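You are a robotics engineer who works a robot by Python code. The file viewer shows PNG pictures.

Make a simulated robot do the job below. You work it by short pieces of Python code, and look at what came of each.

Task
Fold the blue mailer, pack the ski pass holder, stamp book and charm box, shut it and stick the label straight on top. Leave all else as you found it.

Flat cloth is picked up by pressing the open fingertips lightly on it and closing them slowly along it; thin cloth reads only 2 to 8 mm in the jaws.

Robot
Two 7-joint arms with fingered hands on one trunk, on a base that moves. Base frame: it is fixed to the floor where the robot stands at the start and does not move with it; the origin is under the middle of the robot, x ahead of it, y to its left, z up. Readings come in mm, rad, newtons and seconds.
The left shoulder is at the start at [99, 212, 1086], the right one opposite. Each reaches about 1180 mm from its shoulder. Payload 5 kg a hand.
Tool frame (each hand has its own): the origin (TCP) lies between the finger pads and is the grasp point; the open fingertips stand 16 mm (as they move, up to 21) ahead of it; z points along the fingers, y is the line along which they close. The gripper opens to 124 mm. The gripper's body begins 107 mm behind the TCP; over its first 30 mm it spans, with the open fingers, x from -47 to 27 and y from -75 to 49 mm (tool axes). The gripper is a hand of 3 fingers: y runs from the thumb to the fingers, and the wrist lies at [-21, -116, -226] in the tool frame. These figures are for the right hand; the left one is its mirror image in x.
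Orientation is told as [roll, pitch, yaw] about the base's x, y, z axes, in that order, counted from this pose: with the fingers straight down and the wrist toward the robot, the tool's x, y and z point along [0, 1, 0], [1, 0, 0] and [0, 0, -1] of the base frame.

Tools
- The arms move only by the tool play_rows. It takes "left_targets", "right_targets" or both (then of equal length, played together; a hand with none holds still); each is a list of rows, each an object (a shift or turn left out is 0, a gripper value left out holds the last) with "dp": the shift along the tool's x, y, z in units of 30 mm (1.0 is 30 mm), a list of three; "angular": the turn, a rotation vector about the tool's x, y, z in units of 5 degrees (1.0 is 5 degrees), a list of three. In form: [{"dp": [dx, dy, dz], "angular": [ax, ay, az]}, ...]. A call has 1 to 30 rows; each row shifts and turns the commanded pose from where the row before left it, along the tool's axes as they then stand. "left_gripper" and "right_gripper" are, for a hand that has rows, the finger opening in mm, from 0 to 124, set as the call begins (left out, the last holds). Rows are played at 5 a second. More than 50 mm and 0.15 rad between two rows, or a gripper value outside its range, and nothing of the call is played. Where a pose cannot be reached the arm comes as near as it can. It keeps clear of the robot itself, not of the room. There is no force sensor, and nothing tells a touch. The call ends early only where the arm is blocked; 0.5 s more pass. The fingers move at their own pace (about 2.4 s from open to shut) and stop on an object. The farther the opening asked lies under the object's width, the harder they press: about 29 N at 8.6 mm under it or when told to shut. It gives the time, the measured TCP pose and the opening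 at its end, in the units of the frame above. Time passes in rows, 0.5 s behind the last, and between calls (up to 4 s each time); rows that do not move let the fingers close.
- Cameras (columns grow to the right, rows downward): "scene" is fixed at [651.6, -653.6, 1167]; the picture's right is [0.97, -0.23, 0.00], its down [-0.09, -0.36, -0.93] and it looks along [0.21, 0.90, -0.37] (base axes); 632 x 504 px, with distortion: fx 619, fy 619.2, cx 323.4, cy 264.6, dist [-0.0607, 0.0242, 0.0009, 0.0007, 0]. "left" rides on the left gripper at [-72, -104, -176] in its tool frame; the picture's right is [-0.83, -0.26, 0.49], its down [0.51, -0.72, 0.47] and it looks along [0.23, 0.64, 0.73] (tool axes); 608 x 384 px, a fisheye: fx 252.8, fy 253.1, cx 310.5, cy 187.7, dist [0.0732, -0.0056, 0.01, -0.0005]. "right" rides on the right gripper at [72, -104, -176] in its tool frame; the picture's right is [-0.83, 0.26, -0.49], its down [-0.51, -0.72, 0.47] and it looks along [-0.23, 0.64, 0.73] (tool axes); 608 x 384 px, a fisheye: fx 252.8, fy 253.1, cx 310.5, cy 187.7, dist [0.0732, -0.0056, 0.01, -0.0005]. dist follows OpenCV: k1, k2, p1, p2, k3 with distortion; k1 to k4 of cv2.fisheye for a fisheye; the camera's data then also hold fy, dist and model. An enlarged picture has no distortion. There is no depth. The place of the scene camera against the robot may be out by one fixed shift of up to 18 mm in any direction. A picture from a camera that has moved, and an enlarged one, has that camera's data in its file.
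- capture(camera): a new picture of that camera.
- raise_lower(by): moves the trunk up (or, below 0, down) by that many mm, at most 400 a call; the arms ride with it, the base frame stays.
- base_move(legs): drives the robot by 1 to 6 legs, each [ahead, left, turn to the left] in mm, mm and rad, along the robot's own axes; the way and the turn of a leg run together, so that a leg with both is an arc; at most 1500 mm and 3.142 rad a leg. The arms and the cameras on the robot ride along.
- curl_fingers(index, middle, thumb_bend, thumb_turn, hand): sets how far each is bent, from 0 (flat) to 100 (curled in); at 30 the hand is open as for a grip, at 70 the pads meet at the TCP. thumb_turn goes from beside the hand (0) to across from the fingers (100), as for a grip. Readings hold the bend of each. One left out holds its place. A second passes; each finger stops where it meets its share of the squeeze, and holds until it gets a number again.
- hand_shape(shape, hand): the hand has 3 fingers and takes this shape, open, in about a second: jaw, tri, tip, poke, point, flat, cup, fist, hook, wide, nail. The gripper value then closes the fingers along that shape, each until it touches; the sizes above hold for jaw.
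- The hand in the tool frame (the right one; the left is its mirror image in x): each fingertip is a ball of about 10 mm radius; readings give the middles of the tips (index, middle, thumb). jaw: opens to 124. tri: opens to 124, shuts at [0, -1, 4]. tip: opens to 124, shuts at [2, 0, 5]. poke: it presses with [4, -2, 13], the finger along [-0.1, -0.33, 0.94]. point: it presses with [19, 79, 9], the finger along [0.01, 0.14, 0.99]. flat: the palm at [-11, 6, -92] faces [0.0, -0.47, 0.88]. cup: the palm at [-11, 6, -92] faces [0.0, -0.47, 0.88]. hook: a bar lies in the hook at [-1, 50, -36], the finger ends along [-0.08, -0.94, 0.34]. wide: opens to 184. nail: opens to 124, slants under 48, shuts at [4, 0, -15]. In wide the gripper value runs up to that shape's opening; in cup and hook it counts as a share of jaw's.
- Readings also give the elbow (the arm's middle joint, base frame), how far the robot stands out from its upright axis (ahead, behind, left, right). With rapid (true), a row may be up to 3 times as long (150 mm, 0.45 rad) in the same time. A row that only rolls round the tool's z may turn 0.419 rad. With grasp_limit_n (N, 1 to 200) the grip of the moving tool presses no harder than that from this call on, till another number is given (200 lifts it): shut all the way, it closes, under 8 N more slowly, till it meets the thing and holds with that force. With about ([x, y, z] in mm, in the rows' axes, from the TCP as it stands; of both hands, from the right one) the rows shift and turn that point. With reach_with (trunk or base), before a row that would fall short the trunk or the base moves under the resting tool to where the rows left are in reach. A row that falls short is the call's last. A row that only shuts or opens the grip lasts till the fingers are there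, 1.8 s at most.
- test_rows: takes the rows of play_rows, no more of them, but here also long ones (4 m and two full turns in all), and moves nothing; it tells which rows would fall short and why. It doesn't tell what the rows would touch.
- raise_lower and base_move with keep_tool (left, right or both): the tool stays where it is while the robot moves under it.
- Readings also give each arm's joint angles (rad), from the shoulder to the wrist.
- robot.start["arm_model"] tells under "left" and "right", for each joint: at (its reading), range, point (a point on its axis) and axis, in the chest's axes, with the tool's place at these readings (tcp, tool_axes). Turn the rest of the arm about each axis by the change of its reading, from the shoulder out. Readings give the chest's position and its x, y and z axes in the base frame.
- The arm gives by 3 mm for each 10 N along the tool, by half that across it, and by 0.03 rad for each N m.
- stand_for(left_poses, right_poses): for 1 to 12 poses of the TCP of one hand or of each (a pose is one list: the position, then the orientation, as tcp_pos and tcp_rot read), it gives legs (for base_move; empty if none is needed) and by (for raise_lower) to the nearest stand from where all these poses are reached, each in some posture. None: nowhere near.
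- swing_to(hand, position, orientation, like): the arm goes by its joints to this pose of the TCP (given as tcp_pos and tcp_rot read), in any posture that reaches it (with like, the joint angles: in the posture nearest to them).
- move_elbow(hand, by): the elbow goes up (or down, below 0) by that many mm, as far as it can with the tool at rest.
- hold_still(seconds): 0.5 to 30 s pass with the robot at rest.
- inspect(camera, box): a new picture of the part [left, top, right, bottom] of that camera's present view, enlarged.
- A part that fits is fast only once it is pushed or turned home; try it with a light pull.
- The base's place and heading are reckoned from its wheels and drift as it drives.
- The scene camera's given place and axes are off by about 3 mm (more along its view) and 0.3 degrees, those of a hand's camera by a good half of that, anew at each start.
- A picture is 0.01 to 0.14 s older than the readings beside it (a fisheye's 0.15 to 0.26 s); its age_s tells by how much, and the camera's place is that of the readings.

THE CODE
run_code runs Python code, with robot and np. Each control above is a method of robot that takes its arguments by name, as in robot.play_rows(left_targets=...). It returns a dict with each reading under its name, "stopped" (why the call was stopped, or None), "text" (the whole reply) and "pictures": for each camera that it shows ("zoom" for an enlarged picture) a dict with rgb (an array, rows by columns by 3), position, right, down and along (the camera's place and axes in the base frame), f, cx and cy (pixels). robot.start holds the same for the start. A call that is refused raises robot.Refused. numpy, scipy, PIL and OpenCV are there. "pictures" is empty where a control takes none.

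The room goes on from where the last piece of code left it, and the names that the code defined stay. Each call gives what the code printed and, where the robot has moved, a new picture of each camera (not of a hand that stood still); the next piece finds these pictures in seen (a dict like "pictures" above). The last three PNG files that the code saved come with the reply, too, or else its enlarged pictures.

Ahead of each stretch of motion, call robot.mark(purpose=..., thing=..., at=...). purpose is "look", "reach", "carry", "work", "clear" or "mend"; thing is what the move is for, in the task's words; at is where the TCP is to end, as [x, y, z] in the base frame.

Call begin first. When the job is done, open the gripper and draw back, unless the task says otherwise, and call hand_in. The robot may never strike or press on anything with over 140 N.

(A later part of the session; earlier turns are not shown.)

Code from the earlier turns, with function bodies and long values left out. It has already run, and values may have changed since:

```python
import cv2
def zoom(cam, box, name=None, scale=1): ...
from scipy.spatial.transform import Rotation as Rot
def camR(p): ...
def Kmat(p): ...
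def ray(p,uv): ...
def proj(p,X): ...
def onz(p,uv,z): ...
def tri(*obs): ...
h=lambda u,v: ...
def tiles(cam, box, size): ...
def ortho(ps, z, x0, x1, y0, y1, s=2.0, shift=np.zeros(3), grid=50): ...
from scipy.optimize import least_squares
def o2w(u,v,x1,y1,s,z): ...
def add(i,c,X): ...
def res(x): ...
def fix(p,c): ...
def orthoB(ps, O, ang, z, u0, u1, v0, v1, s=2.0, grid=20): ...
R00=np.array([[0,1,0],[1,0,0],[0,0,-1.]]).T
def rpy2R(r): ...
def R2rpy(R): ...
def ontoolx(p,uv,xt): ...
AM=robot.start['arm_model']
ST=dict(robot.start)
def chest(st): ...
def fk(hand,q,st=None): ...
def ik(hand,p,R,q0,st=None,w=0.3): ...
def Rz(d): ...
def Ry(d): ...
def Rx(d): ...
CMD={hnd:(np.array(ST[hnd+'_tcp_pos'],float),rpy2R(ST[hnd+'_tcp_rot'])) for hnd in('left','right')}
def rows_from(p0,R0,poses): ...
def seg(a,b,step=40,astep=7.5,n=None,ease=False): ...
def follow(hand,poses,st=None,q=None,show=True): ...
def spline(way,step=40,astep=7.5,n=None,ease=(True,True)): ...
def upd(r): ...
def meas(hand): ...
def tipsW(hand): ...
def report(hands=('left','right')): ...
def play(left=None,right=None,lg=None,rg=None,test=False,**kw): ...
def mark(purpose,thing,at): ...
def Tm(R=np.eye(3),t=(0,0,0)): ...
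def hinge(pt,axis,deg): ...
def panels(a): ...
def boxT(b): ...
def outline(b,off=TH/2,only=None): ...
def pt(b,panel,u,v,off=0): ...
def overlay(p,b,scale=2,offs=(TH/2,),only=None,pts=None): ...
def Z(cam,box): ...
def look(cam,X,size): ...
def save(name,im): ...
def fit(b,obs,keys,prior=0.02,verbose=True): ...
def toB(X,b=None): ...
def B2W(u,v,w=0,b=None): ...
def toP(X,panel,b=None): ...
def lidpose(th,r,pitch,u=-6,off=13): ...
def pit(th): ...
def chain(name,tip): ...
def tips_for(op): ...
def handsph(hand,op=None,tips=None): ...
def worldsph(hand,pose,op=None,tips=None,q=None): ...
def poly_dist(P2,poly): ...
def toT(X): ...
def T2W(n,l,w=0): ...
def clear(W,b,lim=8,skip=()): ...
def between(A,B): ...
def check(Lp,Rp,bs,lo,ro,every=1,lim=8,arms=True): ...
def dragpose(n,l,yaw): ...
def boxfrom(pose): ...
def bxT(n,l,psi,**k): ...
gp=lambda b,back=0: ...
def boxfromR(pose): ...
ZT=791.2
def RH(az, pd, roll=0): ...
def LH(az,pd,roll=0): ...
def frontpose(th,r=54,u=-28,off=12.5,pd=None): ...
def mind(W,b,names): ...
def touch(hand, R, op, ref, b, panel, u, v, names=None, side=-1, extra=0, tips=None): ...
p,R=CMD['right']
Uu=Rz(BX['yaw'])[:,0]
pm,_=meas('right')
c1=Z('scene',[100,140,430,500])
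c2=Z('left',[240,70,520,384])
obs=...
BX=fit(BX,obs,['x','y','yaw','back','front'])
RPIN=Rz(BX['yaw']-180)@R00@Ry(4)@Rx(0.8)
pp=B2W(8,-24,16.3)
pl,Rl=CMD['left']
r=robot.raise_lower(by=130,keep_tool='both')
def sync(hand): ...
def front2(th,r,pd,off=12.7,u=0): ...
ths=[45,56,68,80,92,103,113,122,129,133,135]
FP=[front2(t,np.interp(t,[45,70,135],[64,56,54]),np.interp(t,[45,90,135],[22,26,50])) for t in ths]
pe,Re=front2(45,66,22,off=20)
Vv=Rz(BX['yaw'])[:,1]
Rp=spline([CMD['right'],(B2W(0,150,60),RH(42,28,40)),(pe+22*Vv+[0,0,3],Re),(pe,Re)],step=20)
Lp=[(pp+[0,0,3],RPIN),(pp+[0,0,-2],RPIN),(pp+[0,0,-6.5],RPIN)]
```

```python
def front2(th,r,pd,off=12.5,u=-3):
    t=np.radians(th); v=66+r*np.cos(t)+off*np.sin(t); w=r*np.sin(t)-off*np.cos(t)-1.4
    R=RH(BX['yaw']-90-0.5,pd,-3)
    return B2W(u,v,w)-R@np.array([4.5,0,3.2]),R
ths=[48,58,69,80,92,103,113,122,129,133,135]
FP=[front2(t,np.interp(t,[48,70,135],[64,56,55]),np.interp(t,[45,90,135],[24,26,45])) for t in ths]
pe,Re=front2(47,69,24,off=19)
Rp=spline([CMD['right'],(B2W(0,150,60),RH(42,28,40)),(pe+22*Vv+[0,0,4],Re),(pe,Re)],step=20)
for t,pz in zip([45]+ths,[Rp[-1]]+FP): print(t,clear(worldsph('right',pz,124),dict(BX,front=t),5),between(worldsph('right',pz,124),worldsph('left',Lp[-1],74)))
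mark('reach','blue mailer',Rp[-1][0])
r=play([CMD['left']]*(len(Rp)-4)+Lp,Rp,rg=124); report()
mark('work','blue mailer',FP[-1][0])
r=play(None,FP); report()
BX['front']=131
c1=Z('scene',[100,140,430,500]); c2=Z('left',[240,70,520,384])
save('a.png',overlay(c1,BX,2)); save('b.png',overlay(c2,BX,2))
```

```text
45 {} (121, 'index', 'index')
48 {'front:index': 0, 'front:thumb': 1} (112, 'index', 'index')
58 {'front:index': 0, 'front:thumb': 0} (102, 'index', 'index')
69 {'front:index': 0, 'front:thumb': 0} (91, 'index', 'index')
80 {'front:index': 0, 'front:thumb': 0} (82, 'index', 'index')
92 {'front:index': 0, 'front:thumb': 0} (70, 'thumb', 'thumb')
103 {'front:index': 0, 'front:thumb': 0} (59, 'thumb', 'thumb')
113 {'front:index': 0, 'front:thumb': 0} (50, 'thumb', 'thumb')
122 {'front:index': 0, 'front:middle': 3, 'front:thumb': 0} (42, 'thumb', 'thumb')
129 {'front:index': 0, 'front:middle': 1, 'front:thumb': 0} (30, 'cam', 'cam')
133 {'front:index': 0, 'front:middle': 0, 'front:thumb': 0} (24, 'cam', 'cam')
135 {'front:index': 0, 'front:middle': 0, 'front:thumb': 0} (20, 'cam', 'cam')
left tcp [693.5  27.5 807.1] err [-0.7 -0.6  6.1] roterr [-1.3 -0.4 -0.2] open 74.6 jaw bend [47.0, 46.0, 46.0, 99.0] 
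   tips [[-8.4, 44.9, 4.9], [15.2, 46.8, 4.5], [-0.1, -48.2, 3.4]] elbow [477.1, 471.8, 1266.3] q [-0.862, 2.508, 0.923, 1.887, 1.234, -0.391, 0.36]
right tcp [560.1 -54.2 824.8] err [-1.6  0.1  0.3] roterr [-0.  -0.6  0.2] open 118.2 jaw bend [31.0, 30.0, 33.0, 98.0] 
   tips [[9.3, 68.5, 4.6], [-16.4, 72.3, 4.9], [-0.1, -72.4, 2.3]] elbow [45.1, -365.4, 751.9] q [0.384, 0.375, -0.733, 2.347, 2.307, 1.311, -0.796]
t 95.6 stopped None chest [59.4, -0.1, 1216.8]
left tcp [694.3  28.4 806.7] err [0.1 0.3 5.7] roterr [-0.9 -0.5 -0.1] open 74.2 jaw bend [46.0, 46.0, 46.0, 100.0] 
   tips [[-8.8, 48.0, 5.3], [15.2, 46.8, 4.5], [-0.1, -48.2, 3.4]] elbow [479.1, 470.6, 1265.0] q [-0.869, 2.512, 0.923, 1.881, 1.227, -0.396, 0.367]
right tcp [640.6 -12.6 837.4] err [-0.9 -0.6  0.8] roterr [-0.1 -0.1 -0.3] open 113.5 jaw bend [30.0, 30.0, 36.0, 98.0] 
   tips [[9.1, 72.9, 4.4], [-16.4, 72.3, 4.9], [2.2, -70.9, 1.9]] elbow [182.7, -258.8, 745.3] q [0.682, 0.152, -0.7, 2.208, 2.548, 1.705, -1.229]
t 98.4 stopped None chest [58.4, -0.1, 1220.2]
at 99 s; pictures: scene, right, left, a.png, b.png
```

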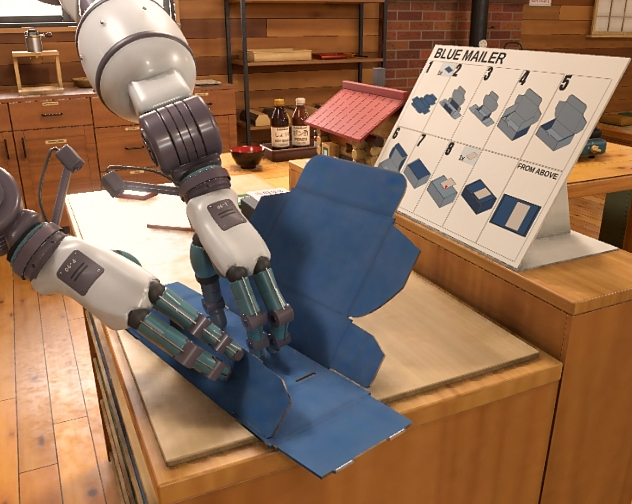

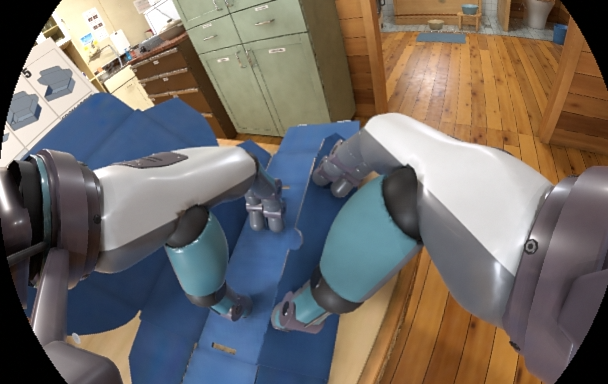

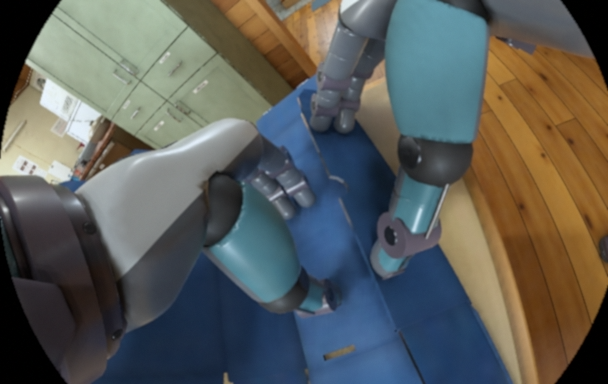

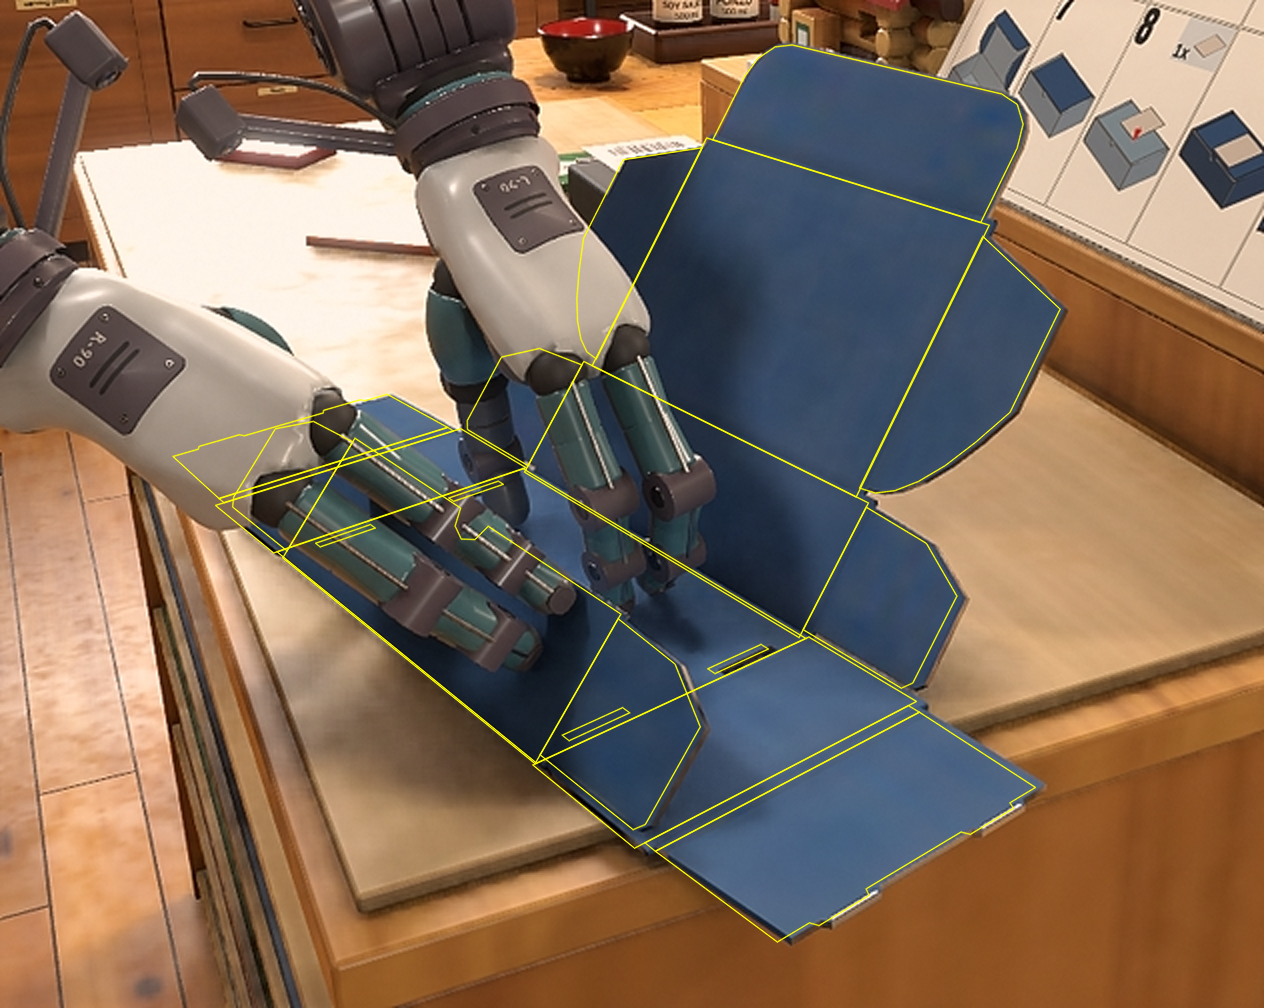

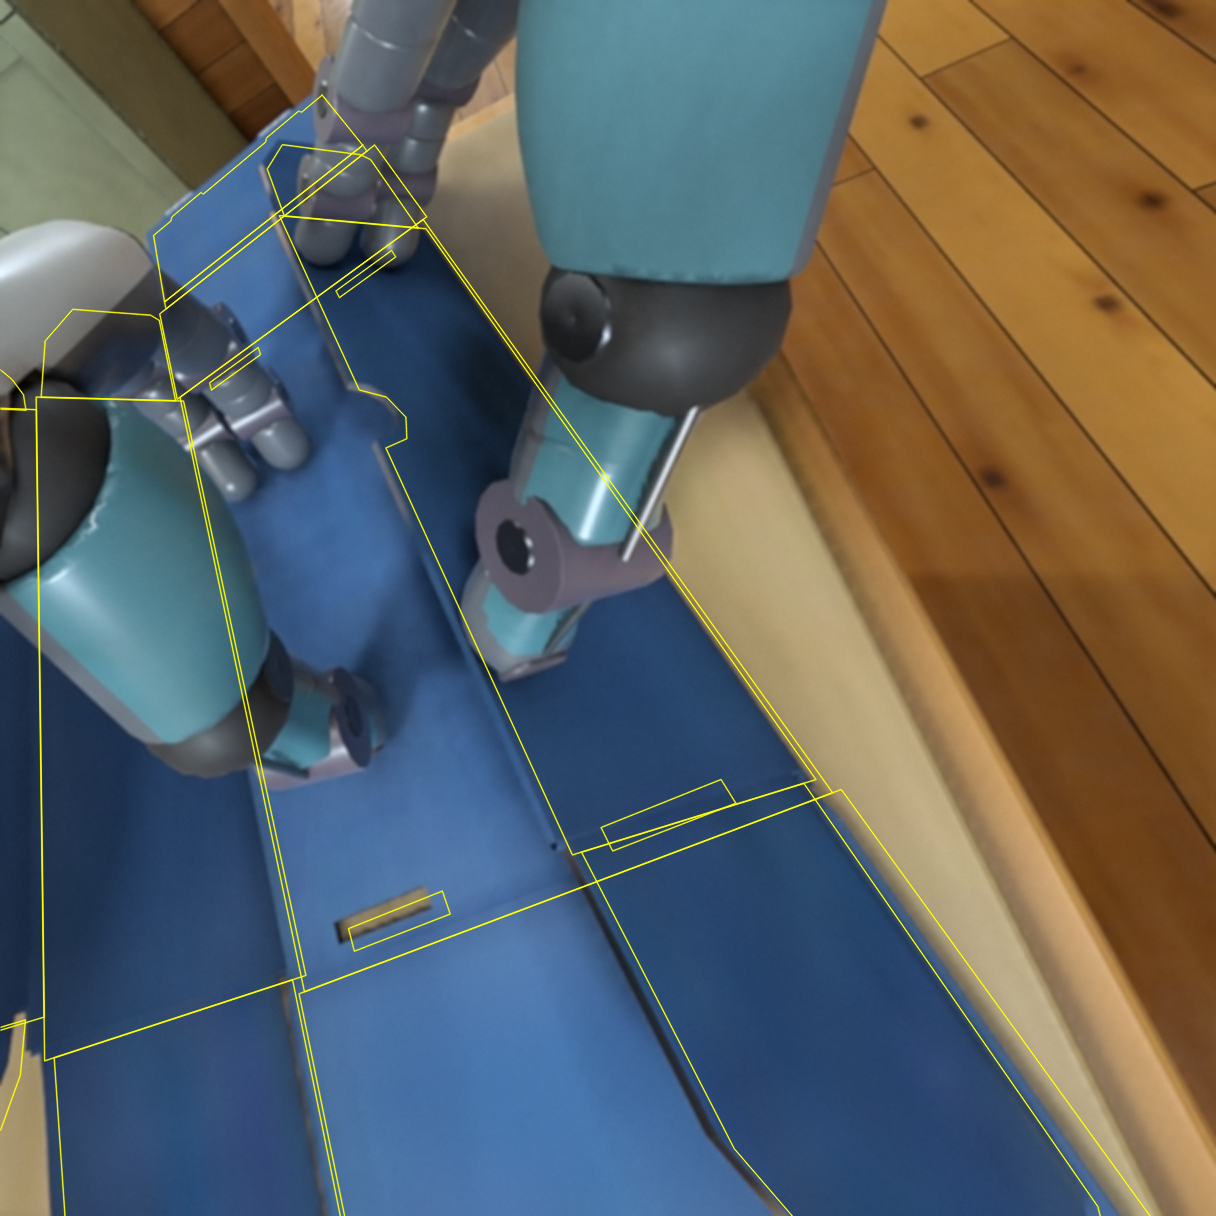

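```python
obs=[(c1,'wR',-151,-233.5,1,(1063,310)),(c1,'beR',-167.3,-111.7,1,(964,598)),(c1,'iR',-239,61,1,(790,938)),(c1,'iR',-239,-61,1,(1046,787)),(c1,'feR',-167.3,111.7,-1,(701,727)),
(c2,'front',105,129,0,(555,847)),(c2,'base',104,-21,1,(432,908)),(c2,'base',99.3,-49,1,(336,925))]
BX=fit(BX,obs,['x','y','yaw','back','front'])
Vv=Rz(BX['yaw'])[:,1]; Uu=Rz(BX['yaw'])[:,0]
rel=[front2(t,np.interp(t,[48,70,135],[64,57,55]),np.interp(t,[45,90,135],[26,28,45])) for t in[126,112,96,80,66,55]]
BX['front']=63
YW=BX['yaw']
pR=(B2W(-205,-4,62),RH(YW,35)); pL=(B2W(205,-4,62),LH(YW-180,35))
Rp=rel+spline([rel[-1],(rel[-1][0]+26*Vv-30*Uu+[0,0,14],RH(YW-84,27)),(B2W(-150,165,75),RH(YW-55,32)),(B2W(-235,80,75),RH(YW-18,35)),pR],step=36,ease=(False,True))
pl,Rl=CMD['left']
Lp=[CMD['left']]*5+spline([CMD['left'],(pl+[0,0,30]+5*Uu,Rl),(B2W(90,0,85),LH(YW-180+8,68,45)),(B2W(175,0,80),LH(YW-180,45,10)),pL],step=30)
print(len(Lp),len(Rp))
bs=[dict(BX,front=t) for t in[126,112,96,80,66,63]]
check(Lp,Rp,bs,74,124,2,lim=6)
play(Lp,Rp,test=True)
```

```text
{'x': 680.5, 'y': 9.5, 'yaw': 117.8, 'back': 53.0, 'front': 130.1} res [1.8 1.2 1.4 0.7 1.5 0.3 0.5 0.6]
22 20
0 L {'base:index': -6, 'base:middle': -5, 'base:thumb': -3, 'mat:index': -4, 'mat:middle': -2, 'mat:thumb': -1, 'counter:index': 6} R {'front:index': 0, 'front:middle': 2, 'front:thumb': 0} LR (32, 'cam', 'cam') 
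2 L {'base:index': -6, 'base:middle': -5, 'base:thumb': -3, 'mat:index': -4, 'mat:middle': -2, 'mat:thumb': -1, 'counter:index': 6} R {'front:index': 0, 'front:thumb': 0} LR (63, 'thumb', 'thumb') 
4 L {'base:index': -6, 'base:middle': -5, 'base:thumb': -3, 'mat:index': -4, 'mat:middle': -2, 'mat:thumb': -1, 'counter:index': 6} R {'front:index': 0, 'front:thumb': 0} LR (92, 'thumb', 'thumb') 
6 L {} R {} LR (132, 'index', 'index') 
8 L {} R {} LR (184, 'index', 'thumb') 
10 L {} R {} LR (226, 'index', 'thumb') 
12 L {} R {} LR (261, 'index', 'thumb') 
14 L {} R {} LR (300, 'index', 'index') 
16 L {} R {} LR (336, 'index', 'index') 
18 L {} R {} LR (342, 'index', 'index') 
20 L {} R {} LR (367, 'index', 'index') 
21 L {} R {} LR (373, 'index', 'index') 
ql [-1.06, 1.86, 0.84, 2.37, -0.36, -0.78, 2.97] [ 236.9  662.9 1186.9] qr [1.92, 0.89, -1.85, 1.37, 2.86, -0.73, -0.51] [ 398.9 -560.6 1146.3]
every row is in reach
left fingertips at the last pose, as now bent (base frame): [[633.0, 207.0, 857.0], [627.0, 219.0, 838.0], [547.0, 168.0, 850.0]]
right fingertips at the last pose, as now bent (base frame): [[839.0, -129.0, 859.0], [845.0, -141.0, 838.0], [716.0, -202.0, 853.0]]
at 102 s; pictures: scene, right
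```

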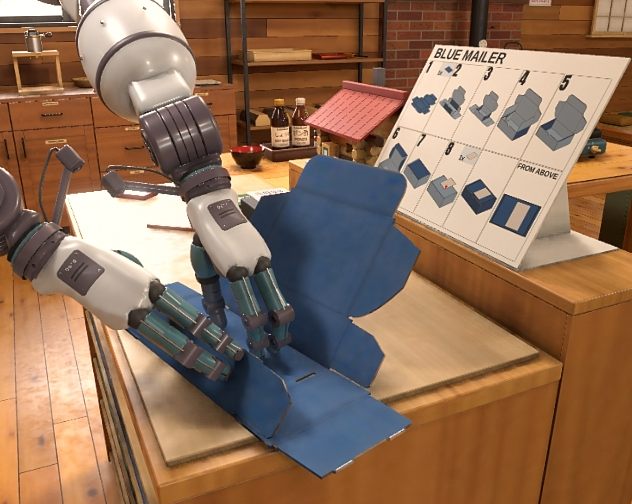

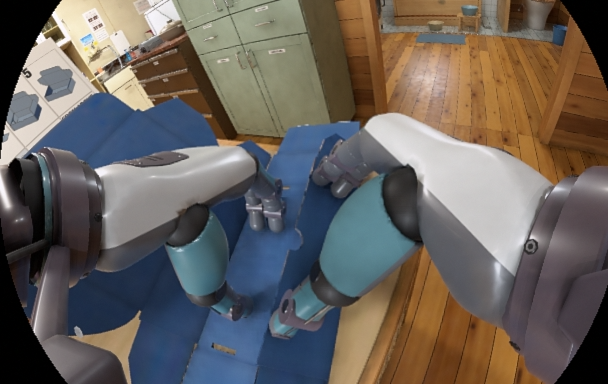

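```python
later=[(B2W(160,-4,35),LH(YW-180,35)),(B2W(85,0,45),LH(YW-180,35)),(B2W(75,0,20),LH(YW-180,58)),(B2W(130,0,45),LH(YW-180,35)),(B2W(100,0,40),LH(YW-180,28))]
print(robot.test_rows(left_targets=rows_from(*CMD['left'],Lp+later))['text'])
mark('reach','blue mailer',pR[0])
r=play(Lp,Rp,lg=124); report()
c1=Z('scene',[60,140,430,500]); save('a.png',overlay(c1,BX,2))
```

```text
left hand would fall short: row 27 (row 27: joint 1, 7 at its end (1 is at the shoulder); short by 26.0 mm and 0.105 rad; another posture of the arm reaches the last pose; with reach_with the robot looks for a place from which the rows are in reach)
left fingertips at the last pose, as now bent (base frame): [[679.0, 112.0, 836.0], [673.0, 122.0, 815.0], [592.0, 73.0, 829.0]]
left tcp [588.8 193.6 852. ] err [ 0.4  0.9 -1.2] roterr [ 0.3 -0.1 -0. ] open 117.0 jaw bend [30.0, 30.0, 33.0, 97.0] 
   tips [[-8.8, 70.3, 4.3], [16.0, 71.9, 4.0], [0.1, -72.0, 1.8]] elbow [241.3, 662.4, 1191.7] q [-1.038, 1.868, 0.806, 2.368, -0.38, -0.794, 2.985]
right tcp [ 782.1 -171.8  852.3] err [ 2.5 -1.9 -0.9] roterr [ 0.1 -0.2  0.2] open 116.0 jaw bend [31.0, 30.0, 33.0, 97.0] 
   tips [[8.9, 70.9, 4.3], [-16.4, 72.3, 4.9], [0.3, -73.7, 2.3]] elbow [377.4, -561.9, 1074.4] q [1.634, 0.894, -1.403, 1.361, 2.477, -0.819, -0.283]
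t 110.7 stopped None chest [59.8, -1.1, 1222.2]
at 111 s; pictures: scene, right, left, a.png
```

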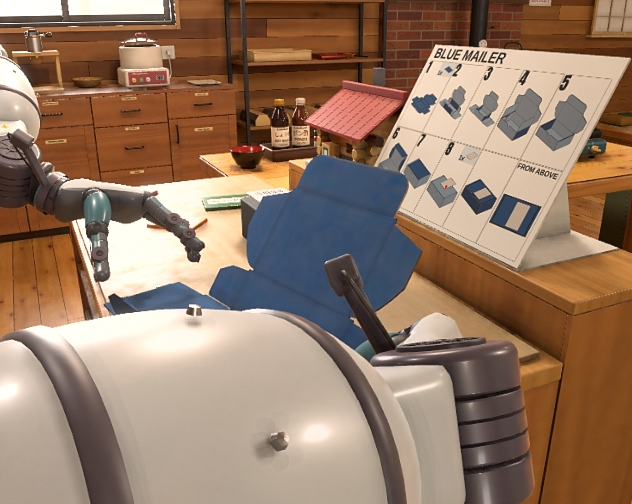

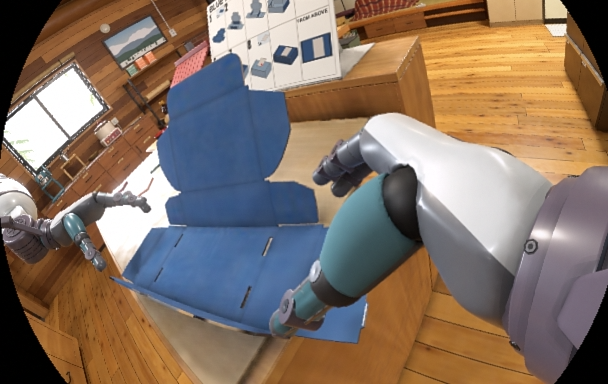

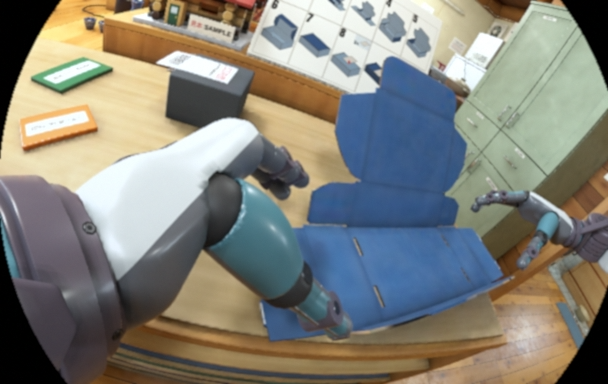

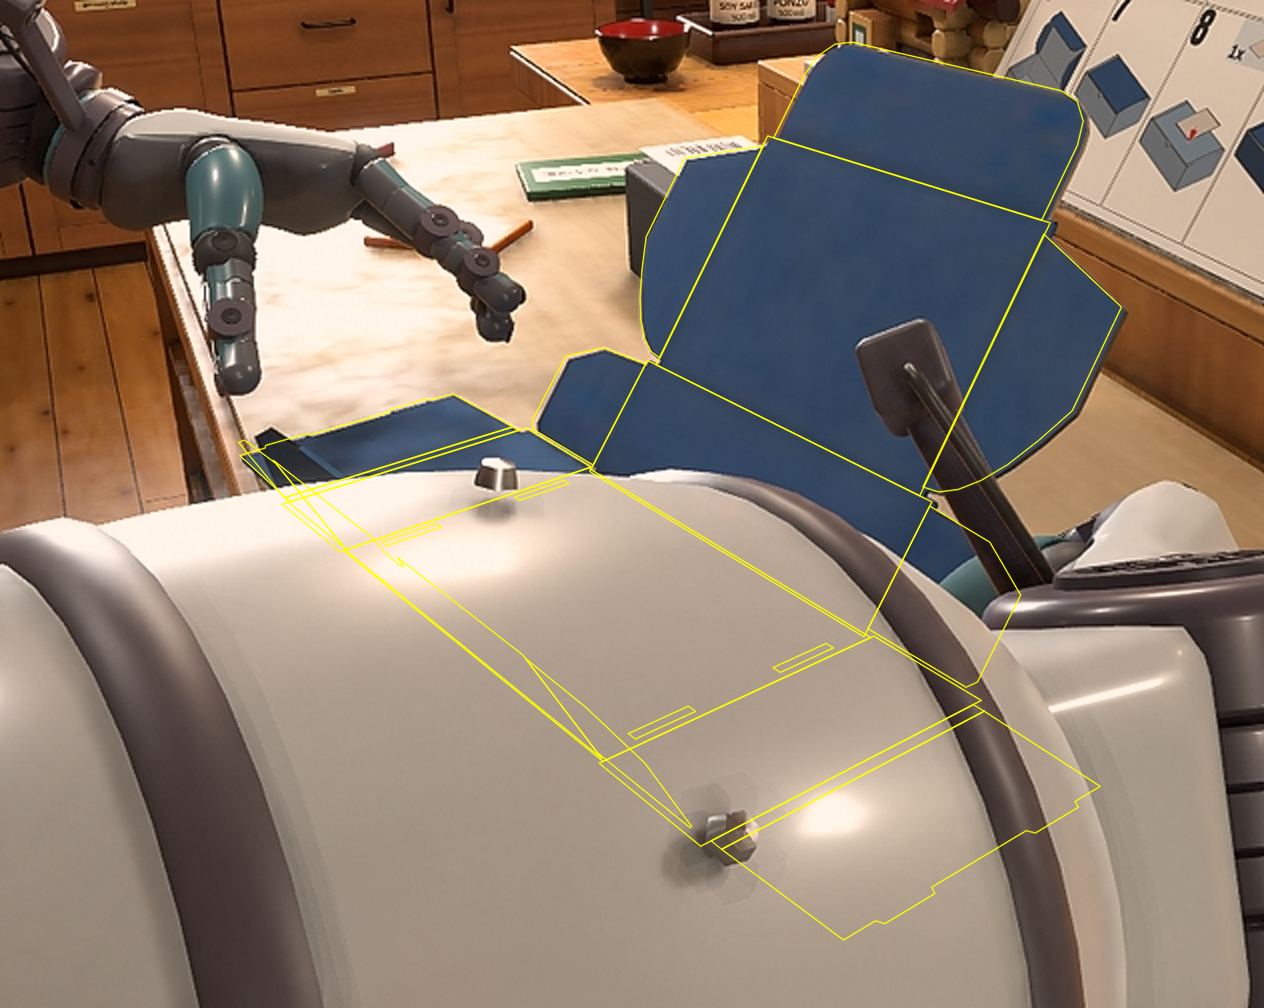

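```python
def swivel(hand,pose,zs,q=None):
    q=np.array(ST[hand+'_joint angles']) if q is None else q; lo,hi=np.array(AM[hand]['range']).T
    for z in zs:
        def f(x):
            a,B,P=fk(hand,x); return np.r_[a-pose[0],200*Rot.from_matrix(B@pose[1].T).as_rotvec(),0.3*(P[3][2]-z)]
        s=least_squares(f,np.clip(q,lo+1e-3,hi-1e-3),bounds=(lo,hi),max_nfev=80); q=s.x; P=fk(hand,q)[2]
        print(z,np.round(q,2).tolist(),P[3],'err %.1f'%np.linalg.norm(s.fun[:6]),clear(worldsph(hand,pose,124,q=q),None))
swivel('left',CMD['left'],range(1190,740,-50))
swivel('right',CMD['right'],range(1070,740,-50))
c2=Z('left',[250,150,530,370]); c3=Z('right',[95,150,385,370])
save('a.png',overlay(c2,BX,2)); save('b.png',overlay(c3,BX,2))
```

```text
1190 [-1.05, 1.86, 0.82, 2.37, -0.37, -0.78, 2.98] [ 238.8  661.8 1190. ] err 0.0 {}
1140 [-1.15, 1.84, 0.94, 2.37, -0.35, -0.77, 2.93] [ 229.2  664.3 1177.3] err 0.8 {}
1090 [-1.15, 1.84, 0.94, 2.37, -0.36, -0.78, 2.94] [ 230.8  663.8 1177. ] err 1.9 {}
1040 [-1.15, 1.85, 0.93, 2.37, -0.37, -0.79, 2.94] [ 232.3  663.2 1176.7] err 2.9 {}
990 [-1.15, 1.85, 0.93, 2.37, -0.37, -0.79, 2.95] [ 233.9  662.6 1176.5] err 4.0 {}
940 [-1.15, 1.85, 0.92, 2.37, -0.38, -0.8, 2.96] [ 235.5  662.1 1176.2] err 5.1 {}
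890 [-1.15, 1.86, 0.92, 2.37, -0.39, -0.81, 2.97] [ 237.1  661.5 1175.9] err 6.2 {}
840 [-1.15, 1.86, 0.91, 2.37, -0.4, -0.82, 2.97] [ 238.8  660.8 1175.7] err 7.4 {}
790 [-1.15, 1.87, 0.91, 2.37, -0.4, -0.82, 2.98] [ 240.5  660.2 1175.4] err 8.5 {}
1070 [1.61, 0.89, -1.36, 1.37, 2.44, -0.82, -0.25] [ 371.7 -563.8 1070. ] err 0.0 {}
1020 [1.43, 0.85, -1.06, 1.37, 2.21, -0.92, -0.13] [ 357.1 -551.7 1020. ] err 0.0 {}
970 [1.28, 0.77, -0.78, 1.37, 2.0, -1.04, -0.05] [ 345.5 -528.2  970. ] err 0.0 {}
920 [1.16, 0.65, -0.51, 1.37, 1.79, -1.19, 0.01] [ 337.9 -489.8  920. ] err 0.0 {}
870 [1.08, 0.48, -0.22, 1.37, 1.55, -1.39, 0.03] [ 337.2 -425.8  870. ] err 0.0 {}
820 [1.07, 0.14, 0.22, 1.38, 1.13, -1.74, -0.05] [ 359.2 -288.5  831.7] err 1.1 {}
770 [1.06, 0.14, 0.22, 1.4, 1.13, -1.73, -0.05] [ 353.9 -287.5  827.6] err 5.1 {}
at 114 s; pictures: a.png, b.png
```

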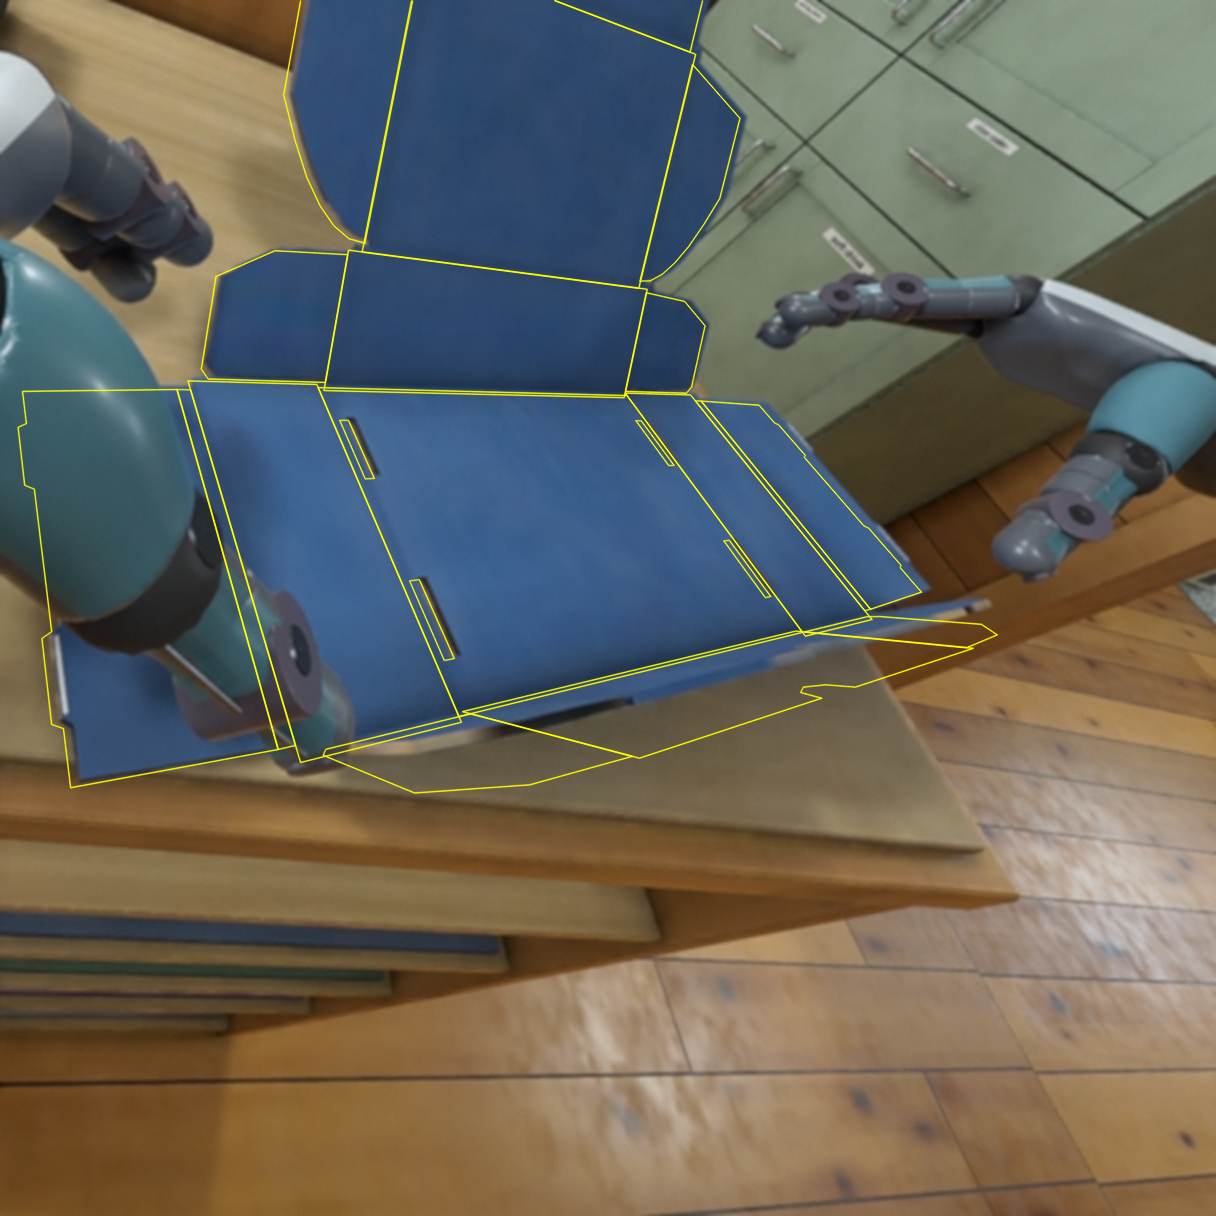

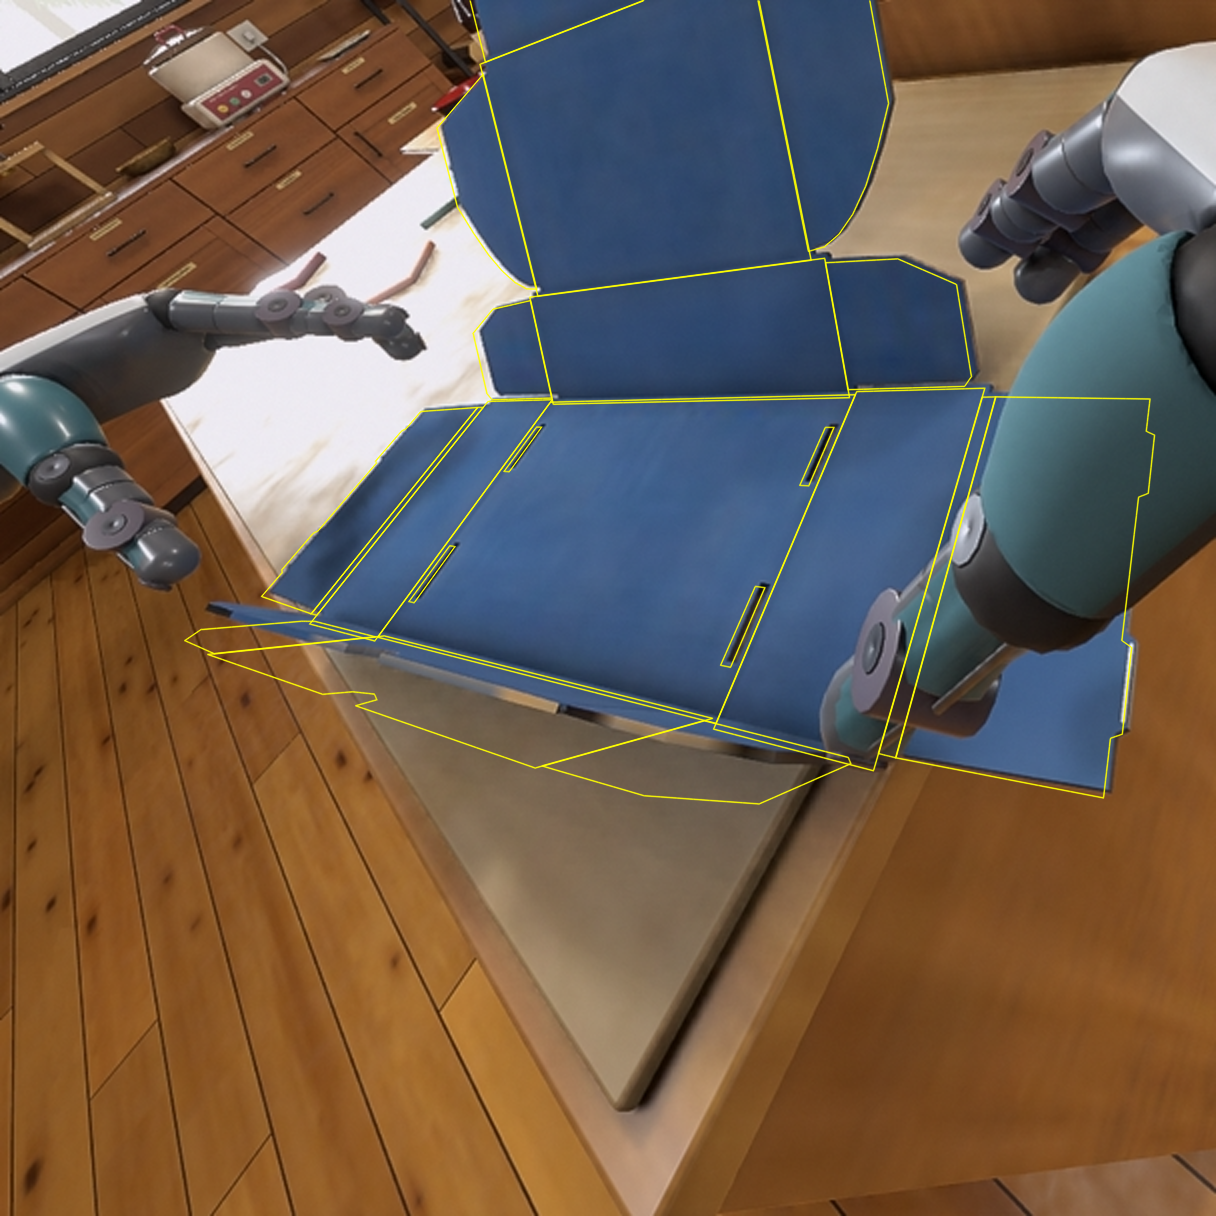

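```python
obs=[(c2,'front',105,129,0,(632,702)),(c2,'feR',-167.3,111.7,0,(989,604)),(c2,'iL',239,61,1,(79,780)),(c2,'iR',-239,61,1,(930,588)),(c2,'beL',167.3,-111.7,1,(219,274)),(c2,'wR',-151,-233.5,1,(745,116)),
(c3,'front',-105,129,0,(560,709)),(c3,'feL',167.3,111.7,0,(208,607)),(c3,'iR',-239,61,1,(1111,789)),(c3,'iL',239,61,1,(263,594)),(c3,'beR',-167.3,-111.7,1,(961,279)),(c3,'wL',151,-233.5,1,(442,122))]
BX=fit(BX,obs,['x','y','z','yaw','back','front','lid'])
q0=np.array(ST['left_joint angles']); lo,hi=np.array(AM['left']['range']).T
sols=[]
for g in([0.3,0.7,0.3,2.3,1.0,-0.8,0.5],[0.3,0.7,0.3,2.3,-0.5,-0.8,2.0],[0.3,0.7,0.3,2.3,2.5,0.8,-1.5],[0.1,1.0,0.6,2.3,0.3,-0.8,1.5]):
  for z in(830,900,970):
    def f(x):
        a,B,P=fk('left',x); return np.r_[a-CMD['left'][0],200*Rot.from_matrix(B@CMD['left'][1].T).as_rotvec(),0.3*(P[3][2]-z)]
    s=least_squares(f,g,bounds=(lo,hi)); 
    if np.linalg.norm(s.fun)<1: sols.append(s.x); print(z,np.round(s.x,2).tolist(),fk('left',s.x)[2][3])
for q1 in sols[:3]:
    print([np.round(toB(fk('left',q0+(q1-q0)*t)[0])[0]).tolist() for t in np.linspace(0,1,7)])
```

```text
{'x': 682.4, 'y': 7.4, 'z': 793.0, 'yaw': 117.7, 'back': 51.4, 'front': 74.7, 'lid': 3.8} res [0.8 3.6 0.9 1.8 1.6 1.1 2.3 0.4 1.4 0.9 0.6 1.4]
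830 [0.25, 0.63, -0.03, 2.37, 0.48, -0.86, 1.36] [ 12.3 492.9 830. ]
900 [0.28, 0.87, -0.17, 2.37, 0.33, -0.76, 1.68] [ 41.1 572.8 900. ]
970 [0.38, 1.07, -0.36, 2.37, 0.16, -0.71, 2.0] [ 79.1 624.6 970. ]
830 [0.25, 0.63, -0.03, 2.37, 0.48, -0.86, 1.36] [ 12.3 492.9 830. ]
900 [0.28, 0.87, -0.17, 2.37, 0.33, -0.76, 1.68] [ 41.1 572.8 900. ]
970 [0.38, 1.07, -0.36, 2.37, 0.16, -0.71, 2.0] [ 79.1 624.6 970. ]
830 [0.25, 0.63, -0.03, 2.37, 0.48, -0.86, 1.36] [ 12.3 492.9 830. ]
900 [0.28, 0.87, -0.17, 2.37, 0.33, -0.76, 1.68] [ 41.1 572.8 900. ]
970 [0.38, 1.07, -0.36, 2.37, 0.16, -0.71, 2.0] [ 79.1 624.6 970. ]
[[208.0, -3.0, 60.0], [309.0, -64.0, 70.0], [389.0, -86.0, 69.0], [424.0, -80.0, 52.0], [403.0, -60.0, 31.0], [325.0, -34.0, 27.0], [208.0, -3.0, 62.0]]
[[208.0, -3.0, 60.0], [292.0, -52.0, 67.0], [356.0, -73.0, 66.0], [385.0, -72.0, 55.0], [368.0, -57.0, 41.0], [305.0, -34.0, 38.0], [208.0, -3.0, 62.0]]
[[208.0, -3.0, 60.0], [279.0, -44.0, 66.0], [332.0, -64.0, 67.0], [356.0, -65.0, 60.0], [342.0, -54.0, 50.0], [290.0, -33.0, 47.0], [208.0, -3.0, 62.0]]
at 114 s; pictures: none, as the robot has not moved
```

```python
BX['z']=ZT
p,R=CMD['left']; p=p+[0,0,6]
mark('reach','blue mailer',p)
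r=robot.swing_to(hand='left',position=[float(x) for x in p],orientation=[float(x) for x in R2rpy(R)],like=[0.38,1.07,-0.36,2.37,0.16,-0.71,2.0]); upd(r); print(r['text'].split('time')[0]); CMD['left']=(p,R)
r=robot.hand_shape(shape='wide',hand='left'); upd(r)
r=robot.hand_shape(shape='wide',hand='right'); upd(r); report()
print(toB(tipsW('left')),toB(tipsW('right')))
```

```text
left tcp [587.8 194.9 859. ] err [-0.6  2.2 -0.2] roterr [ 0.  -0.1 -0.2] open 183.5 wide bend [14.0, 16.0, 0.0, 100.0] 
   tips [[-9.1, 100.7, -18.5], [16.0, 101.8, -18.1], [0.1, -102.6, -19.9]] elbow [84.9, 630.8, 976.9] q [0.401, 1.096, -0.374, 2.381, 0.162, -0.714, 2.03]
right tcp [ 779.5 -172.3  852.7] err [-0.1 -2.4 -0.5] roterr [ 0.1 -0.2  0. ] open 182.9 wide bend [15.0, 17.0, 0.0, 100.0] 
   tips [[9.5, 100.9, -18.3], [-16.5, 99.8, -16.2], [-0.9, -103.2, -18.9]] elbow [371.8, -566.1, 1071.6] q [1.632, 0.899, -1.395, 1.368, 2.47, -0.82, -0.276]
t 122.0 stopped None chest [60.2, -0.5, 1221.0]
[[ 219.7 -104.2   87.4]
 [ 233.7 -105.4   66.6]
 [ 226.7   99.1   80.4]] [[-213.5 -103.2   81.6]
 [-226.7 -102.2   59.1]
 [-220.4  100.9   72.6]]
at 122 s; pictures: scene, right, left
```

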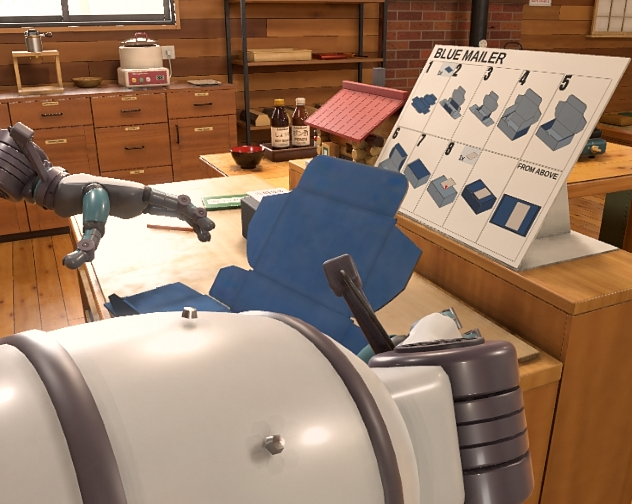

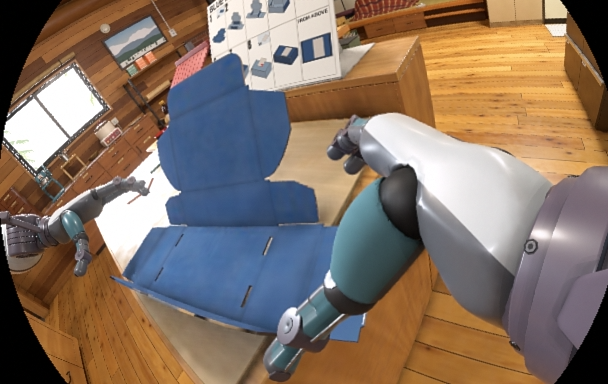

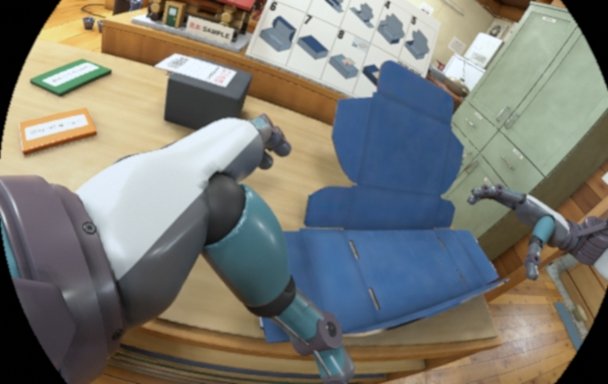

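```python
def drawhand(im,p,W,scale):
    for x,y,z,r,k in W:
        X=np.array([x,y,z]); d=(X-p['position'])@p['along']
        if d<20: continue
        uv=(proj(p,X)[0]+.5)*scale-.5
        cv2.circle(im,(int(uv[0]),int(uv[1])),int(r*p['f']*scale/d),(0,255,0) if k<3 else (255,128,0),1,cv2.LINE_AA)
    return im
d1=Z('scene',[20,150,230,300]); d2=Z('left',[200,100,380,384])
W=worldsph('left',meas('left'),tips=ST['left_fingertips'])
save('a.png',drawhand(overlay(d1,None),d1,W,2)); save('b.png',drawhand(overlay(d2,None,1.6),d2,W[W[:,4]<3],1.6))
```

```text
at 122 s; pictures: a.png, b.png
```

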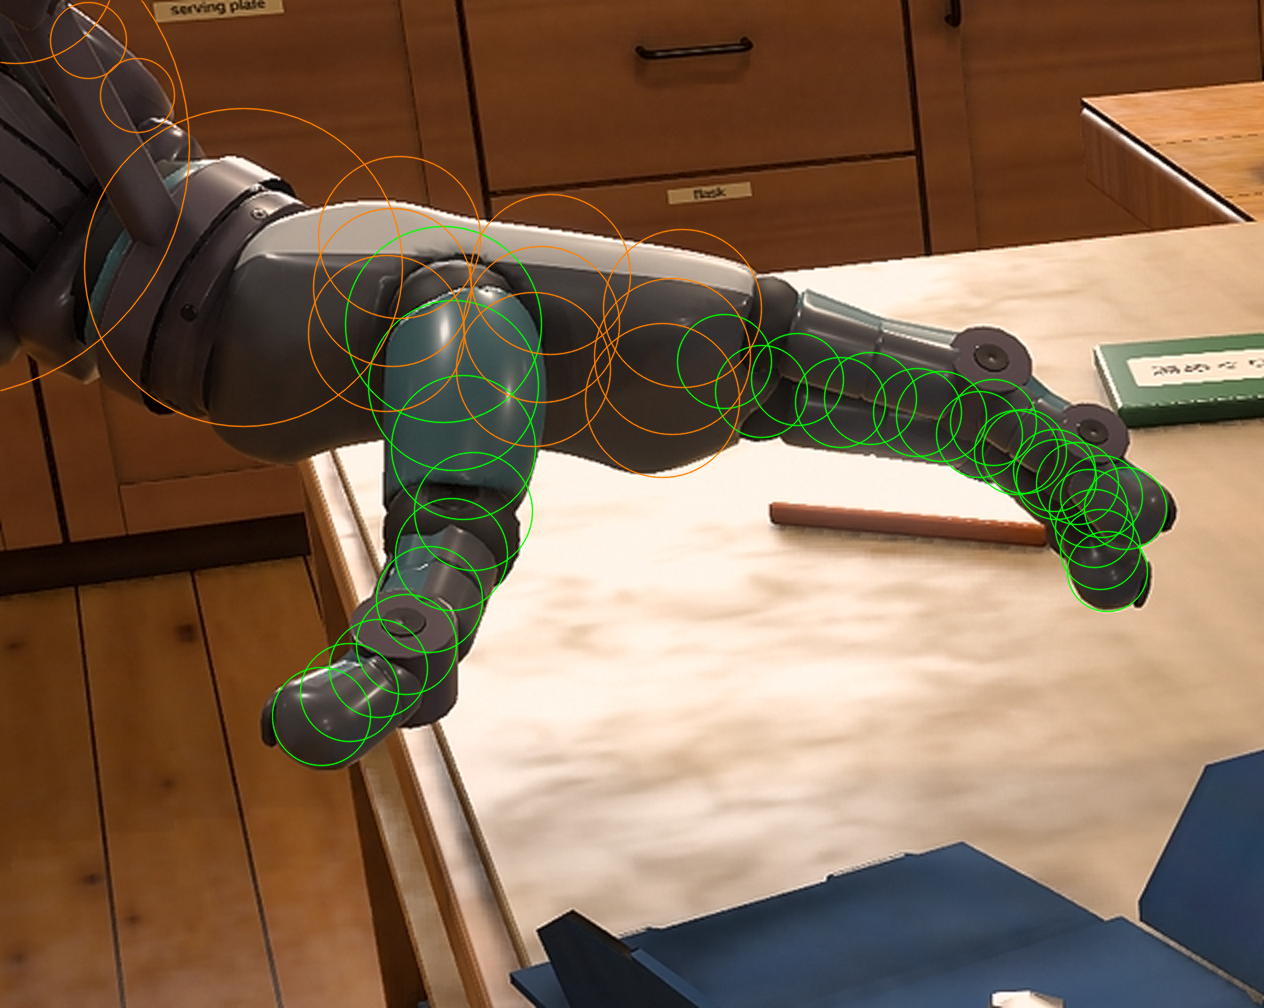

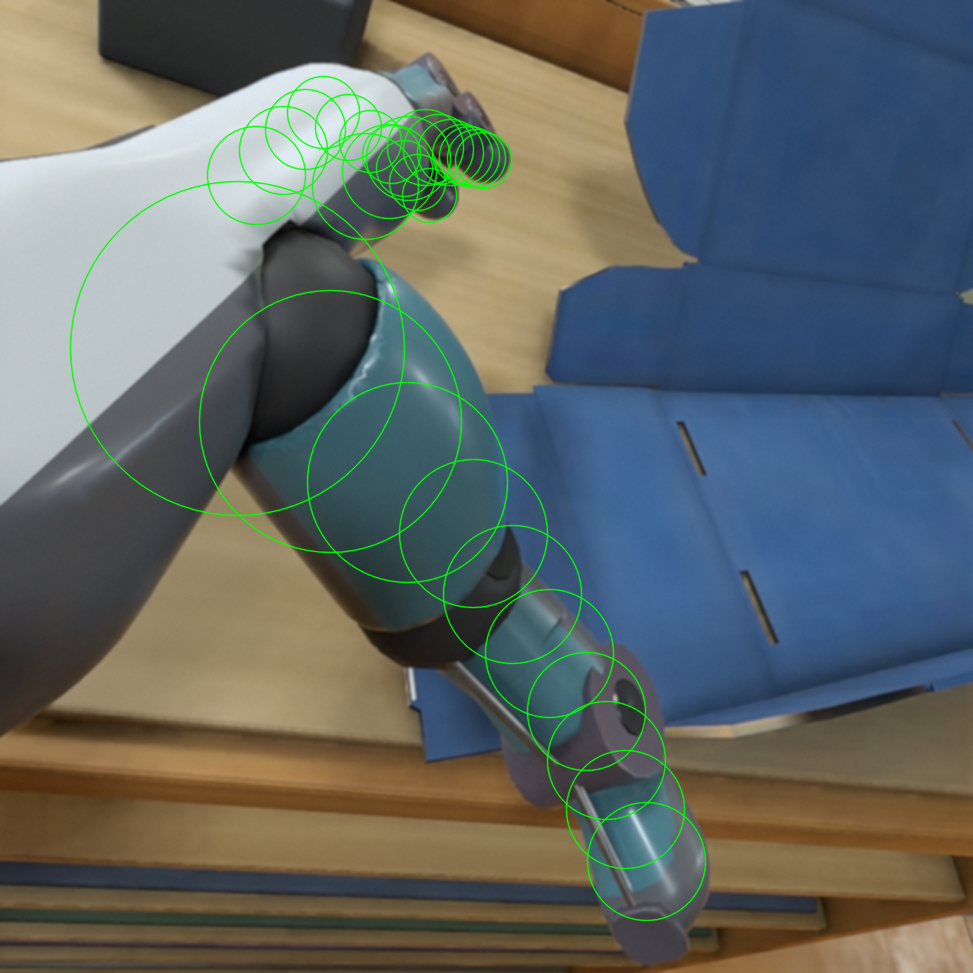

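```python
d3=Z('right',[50,150,170,290]); save('a.png',overlay(d3,None,2))
```

```text
at 122 s; pictures: a.png
```

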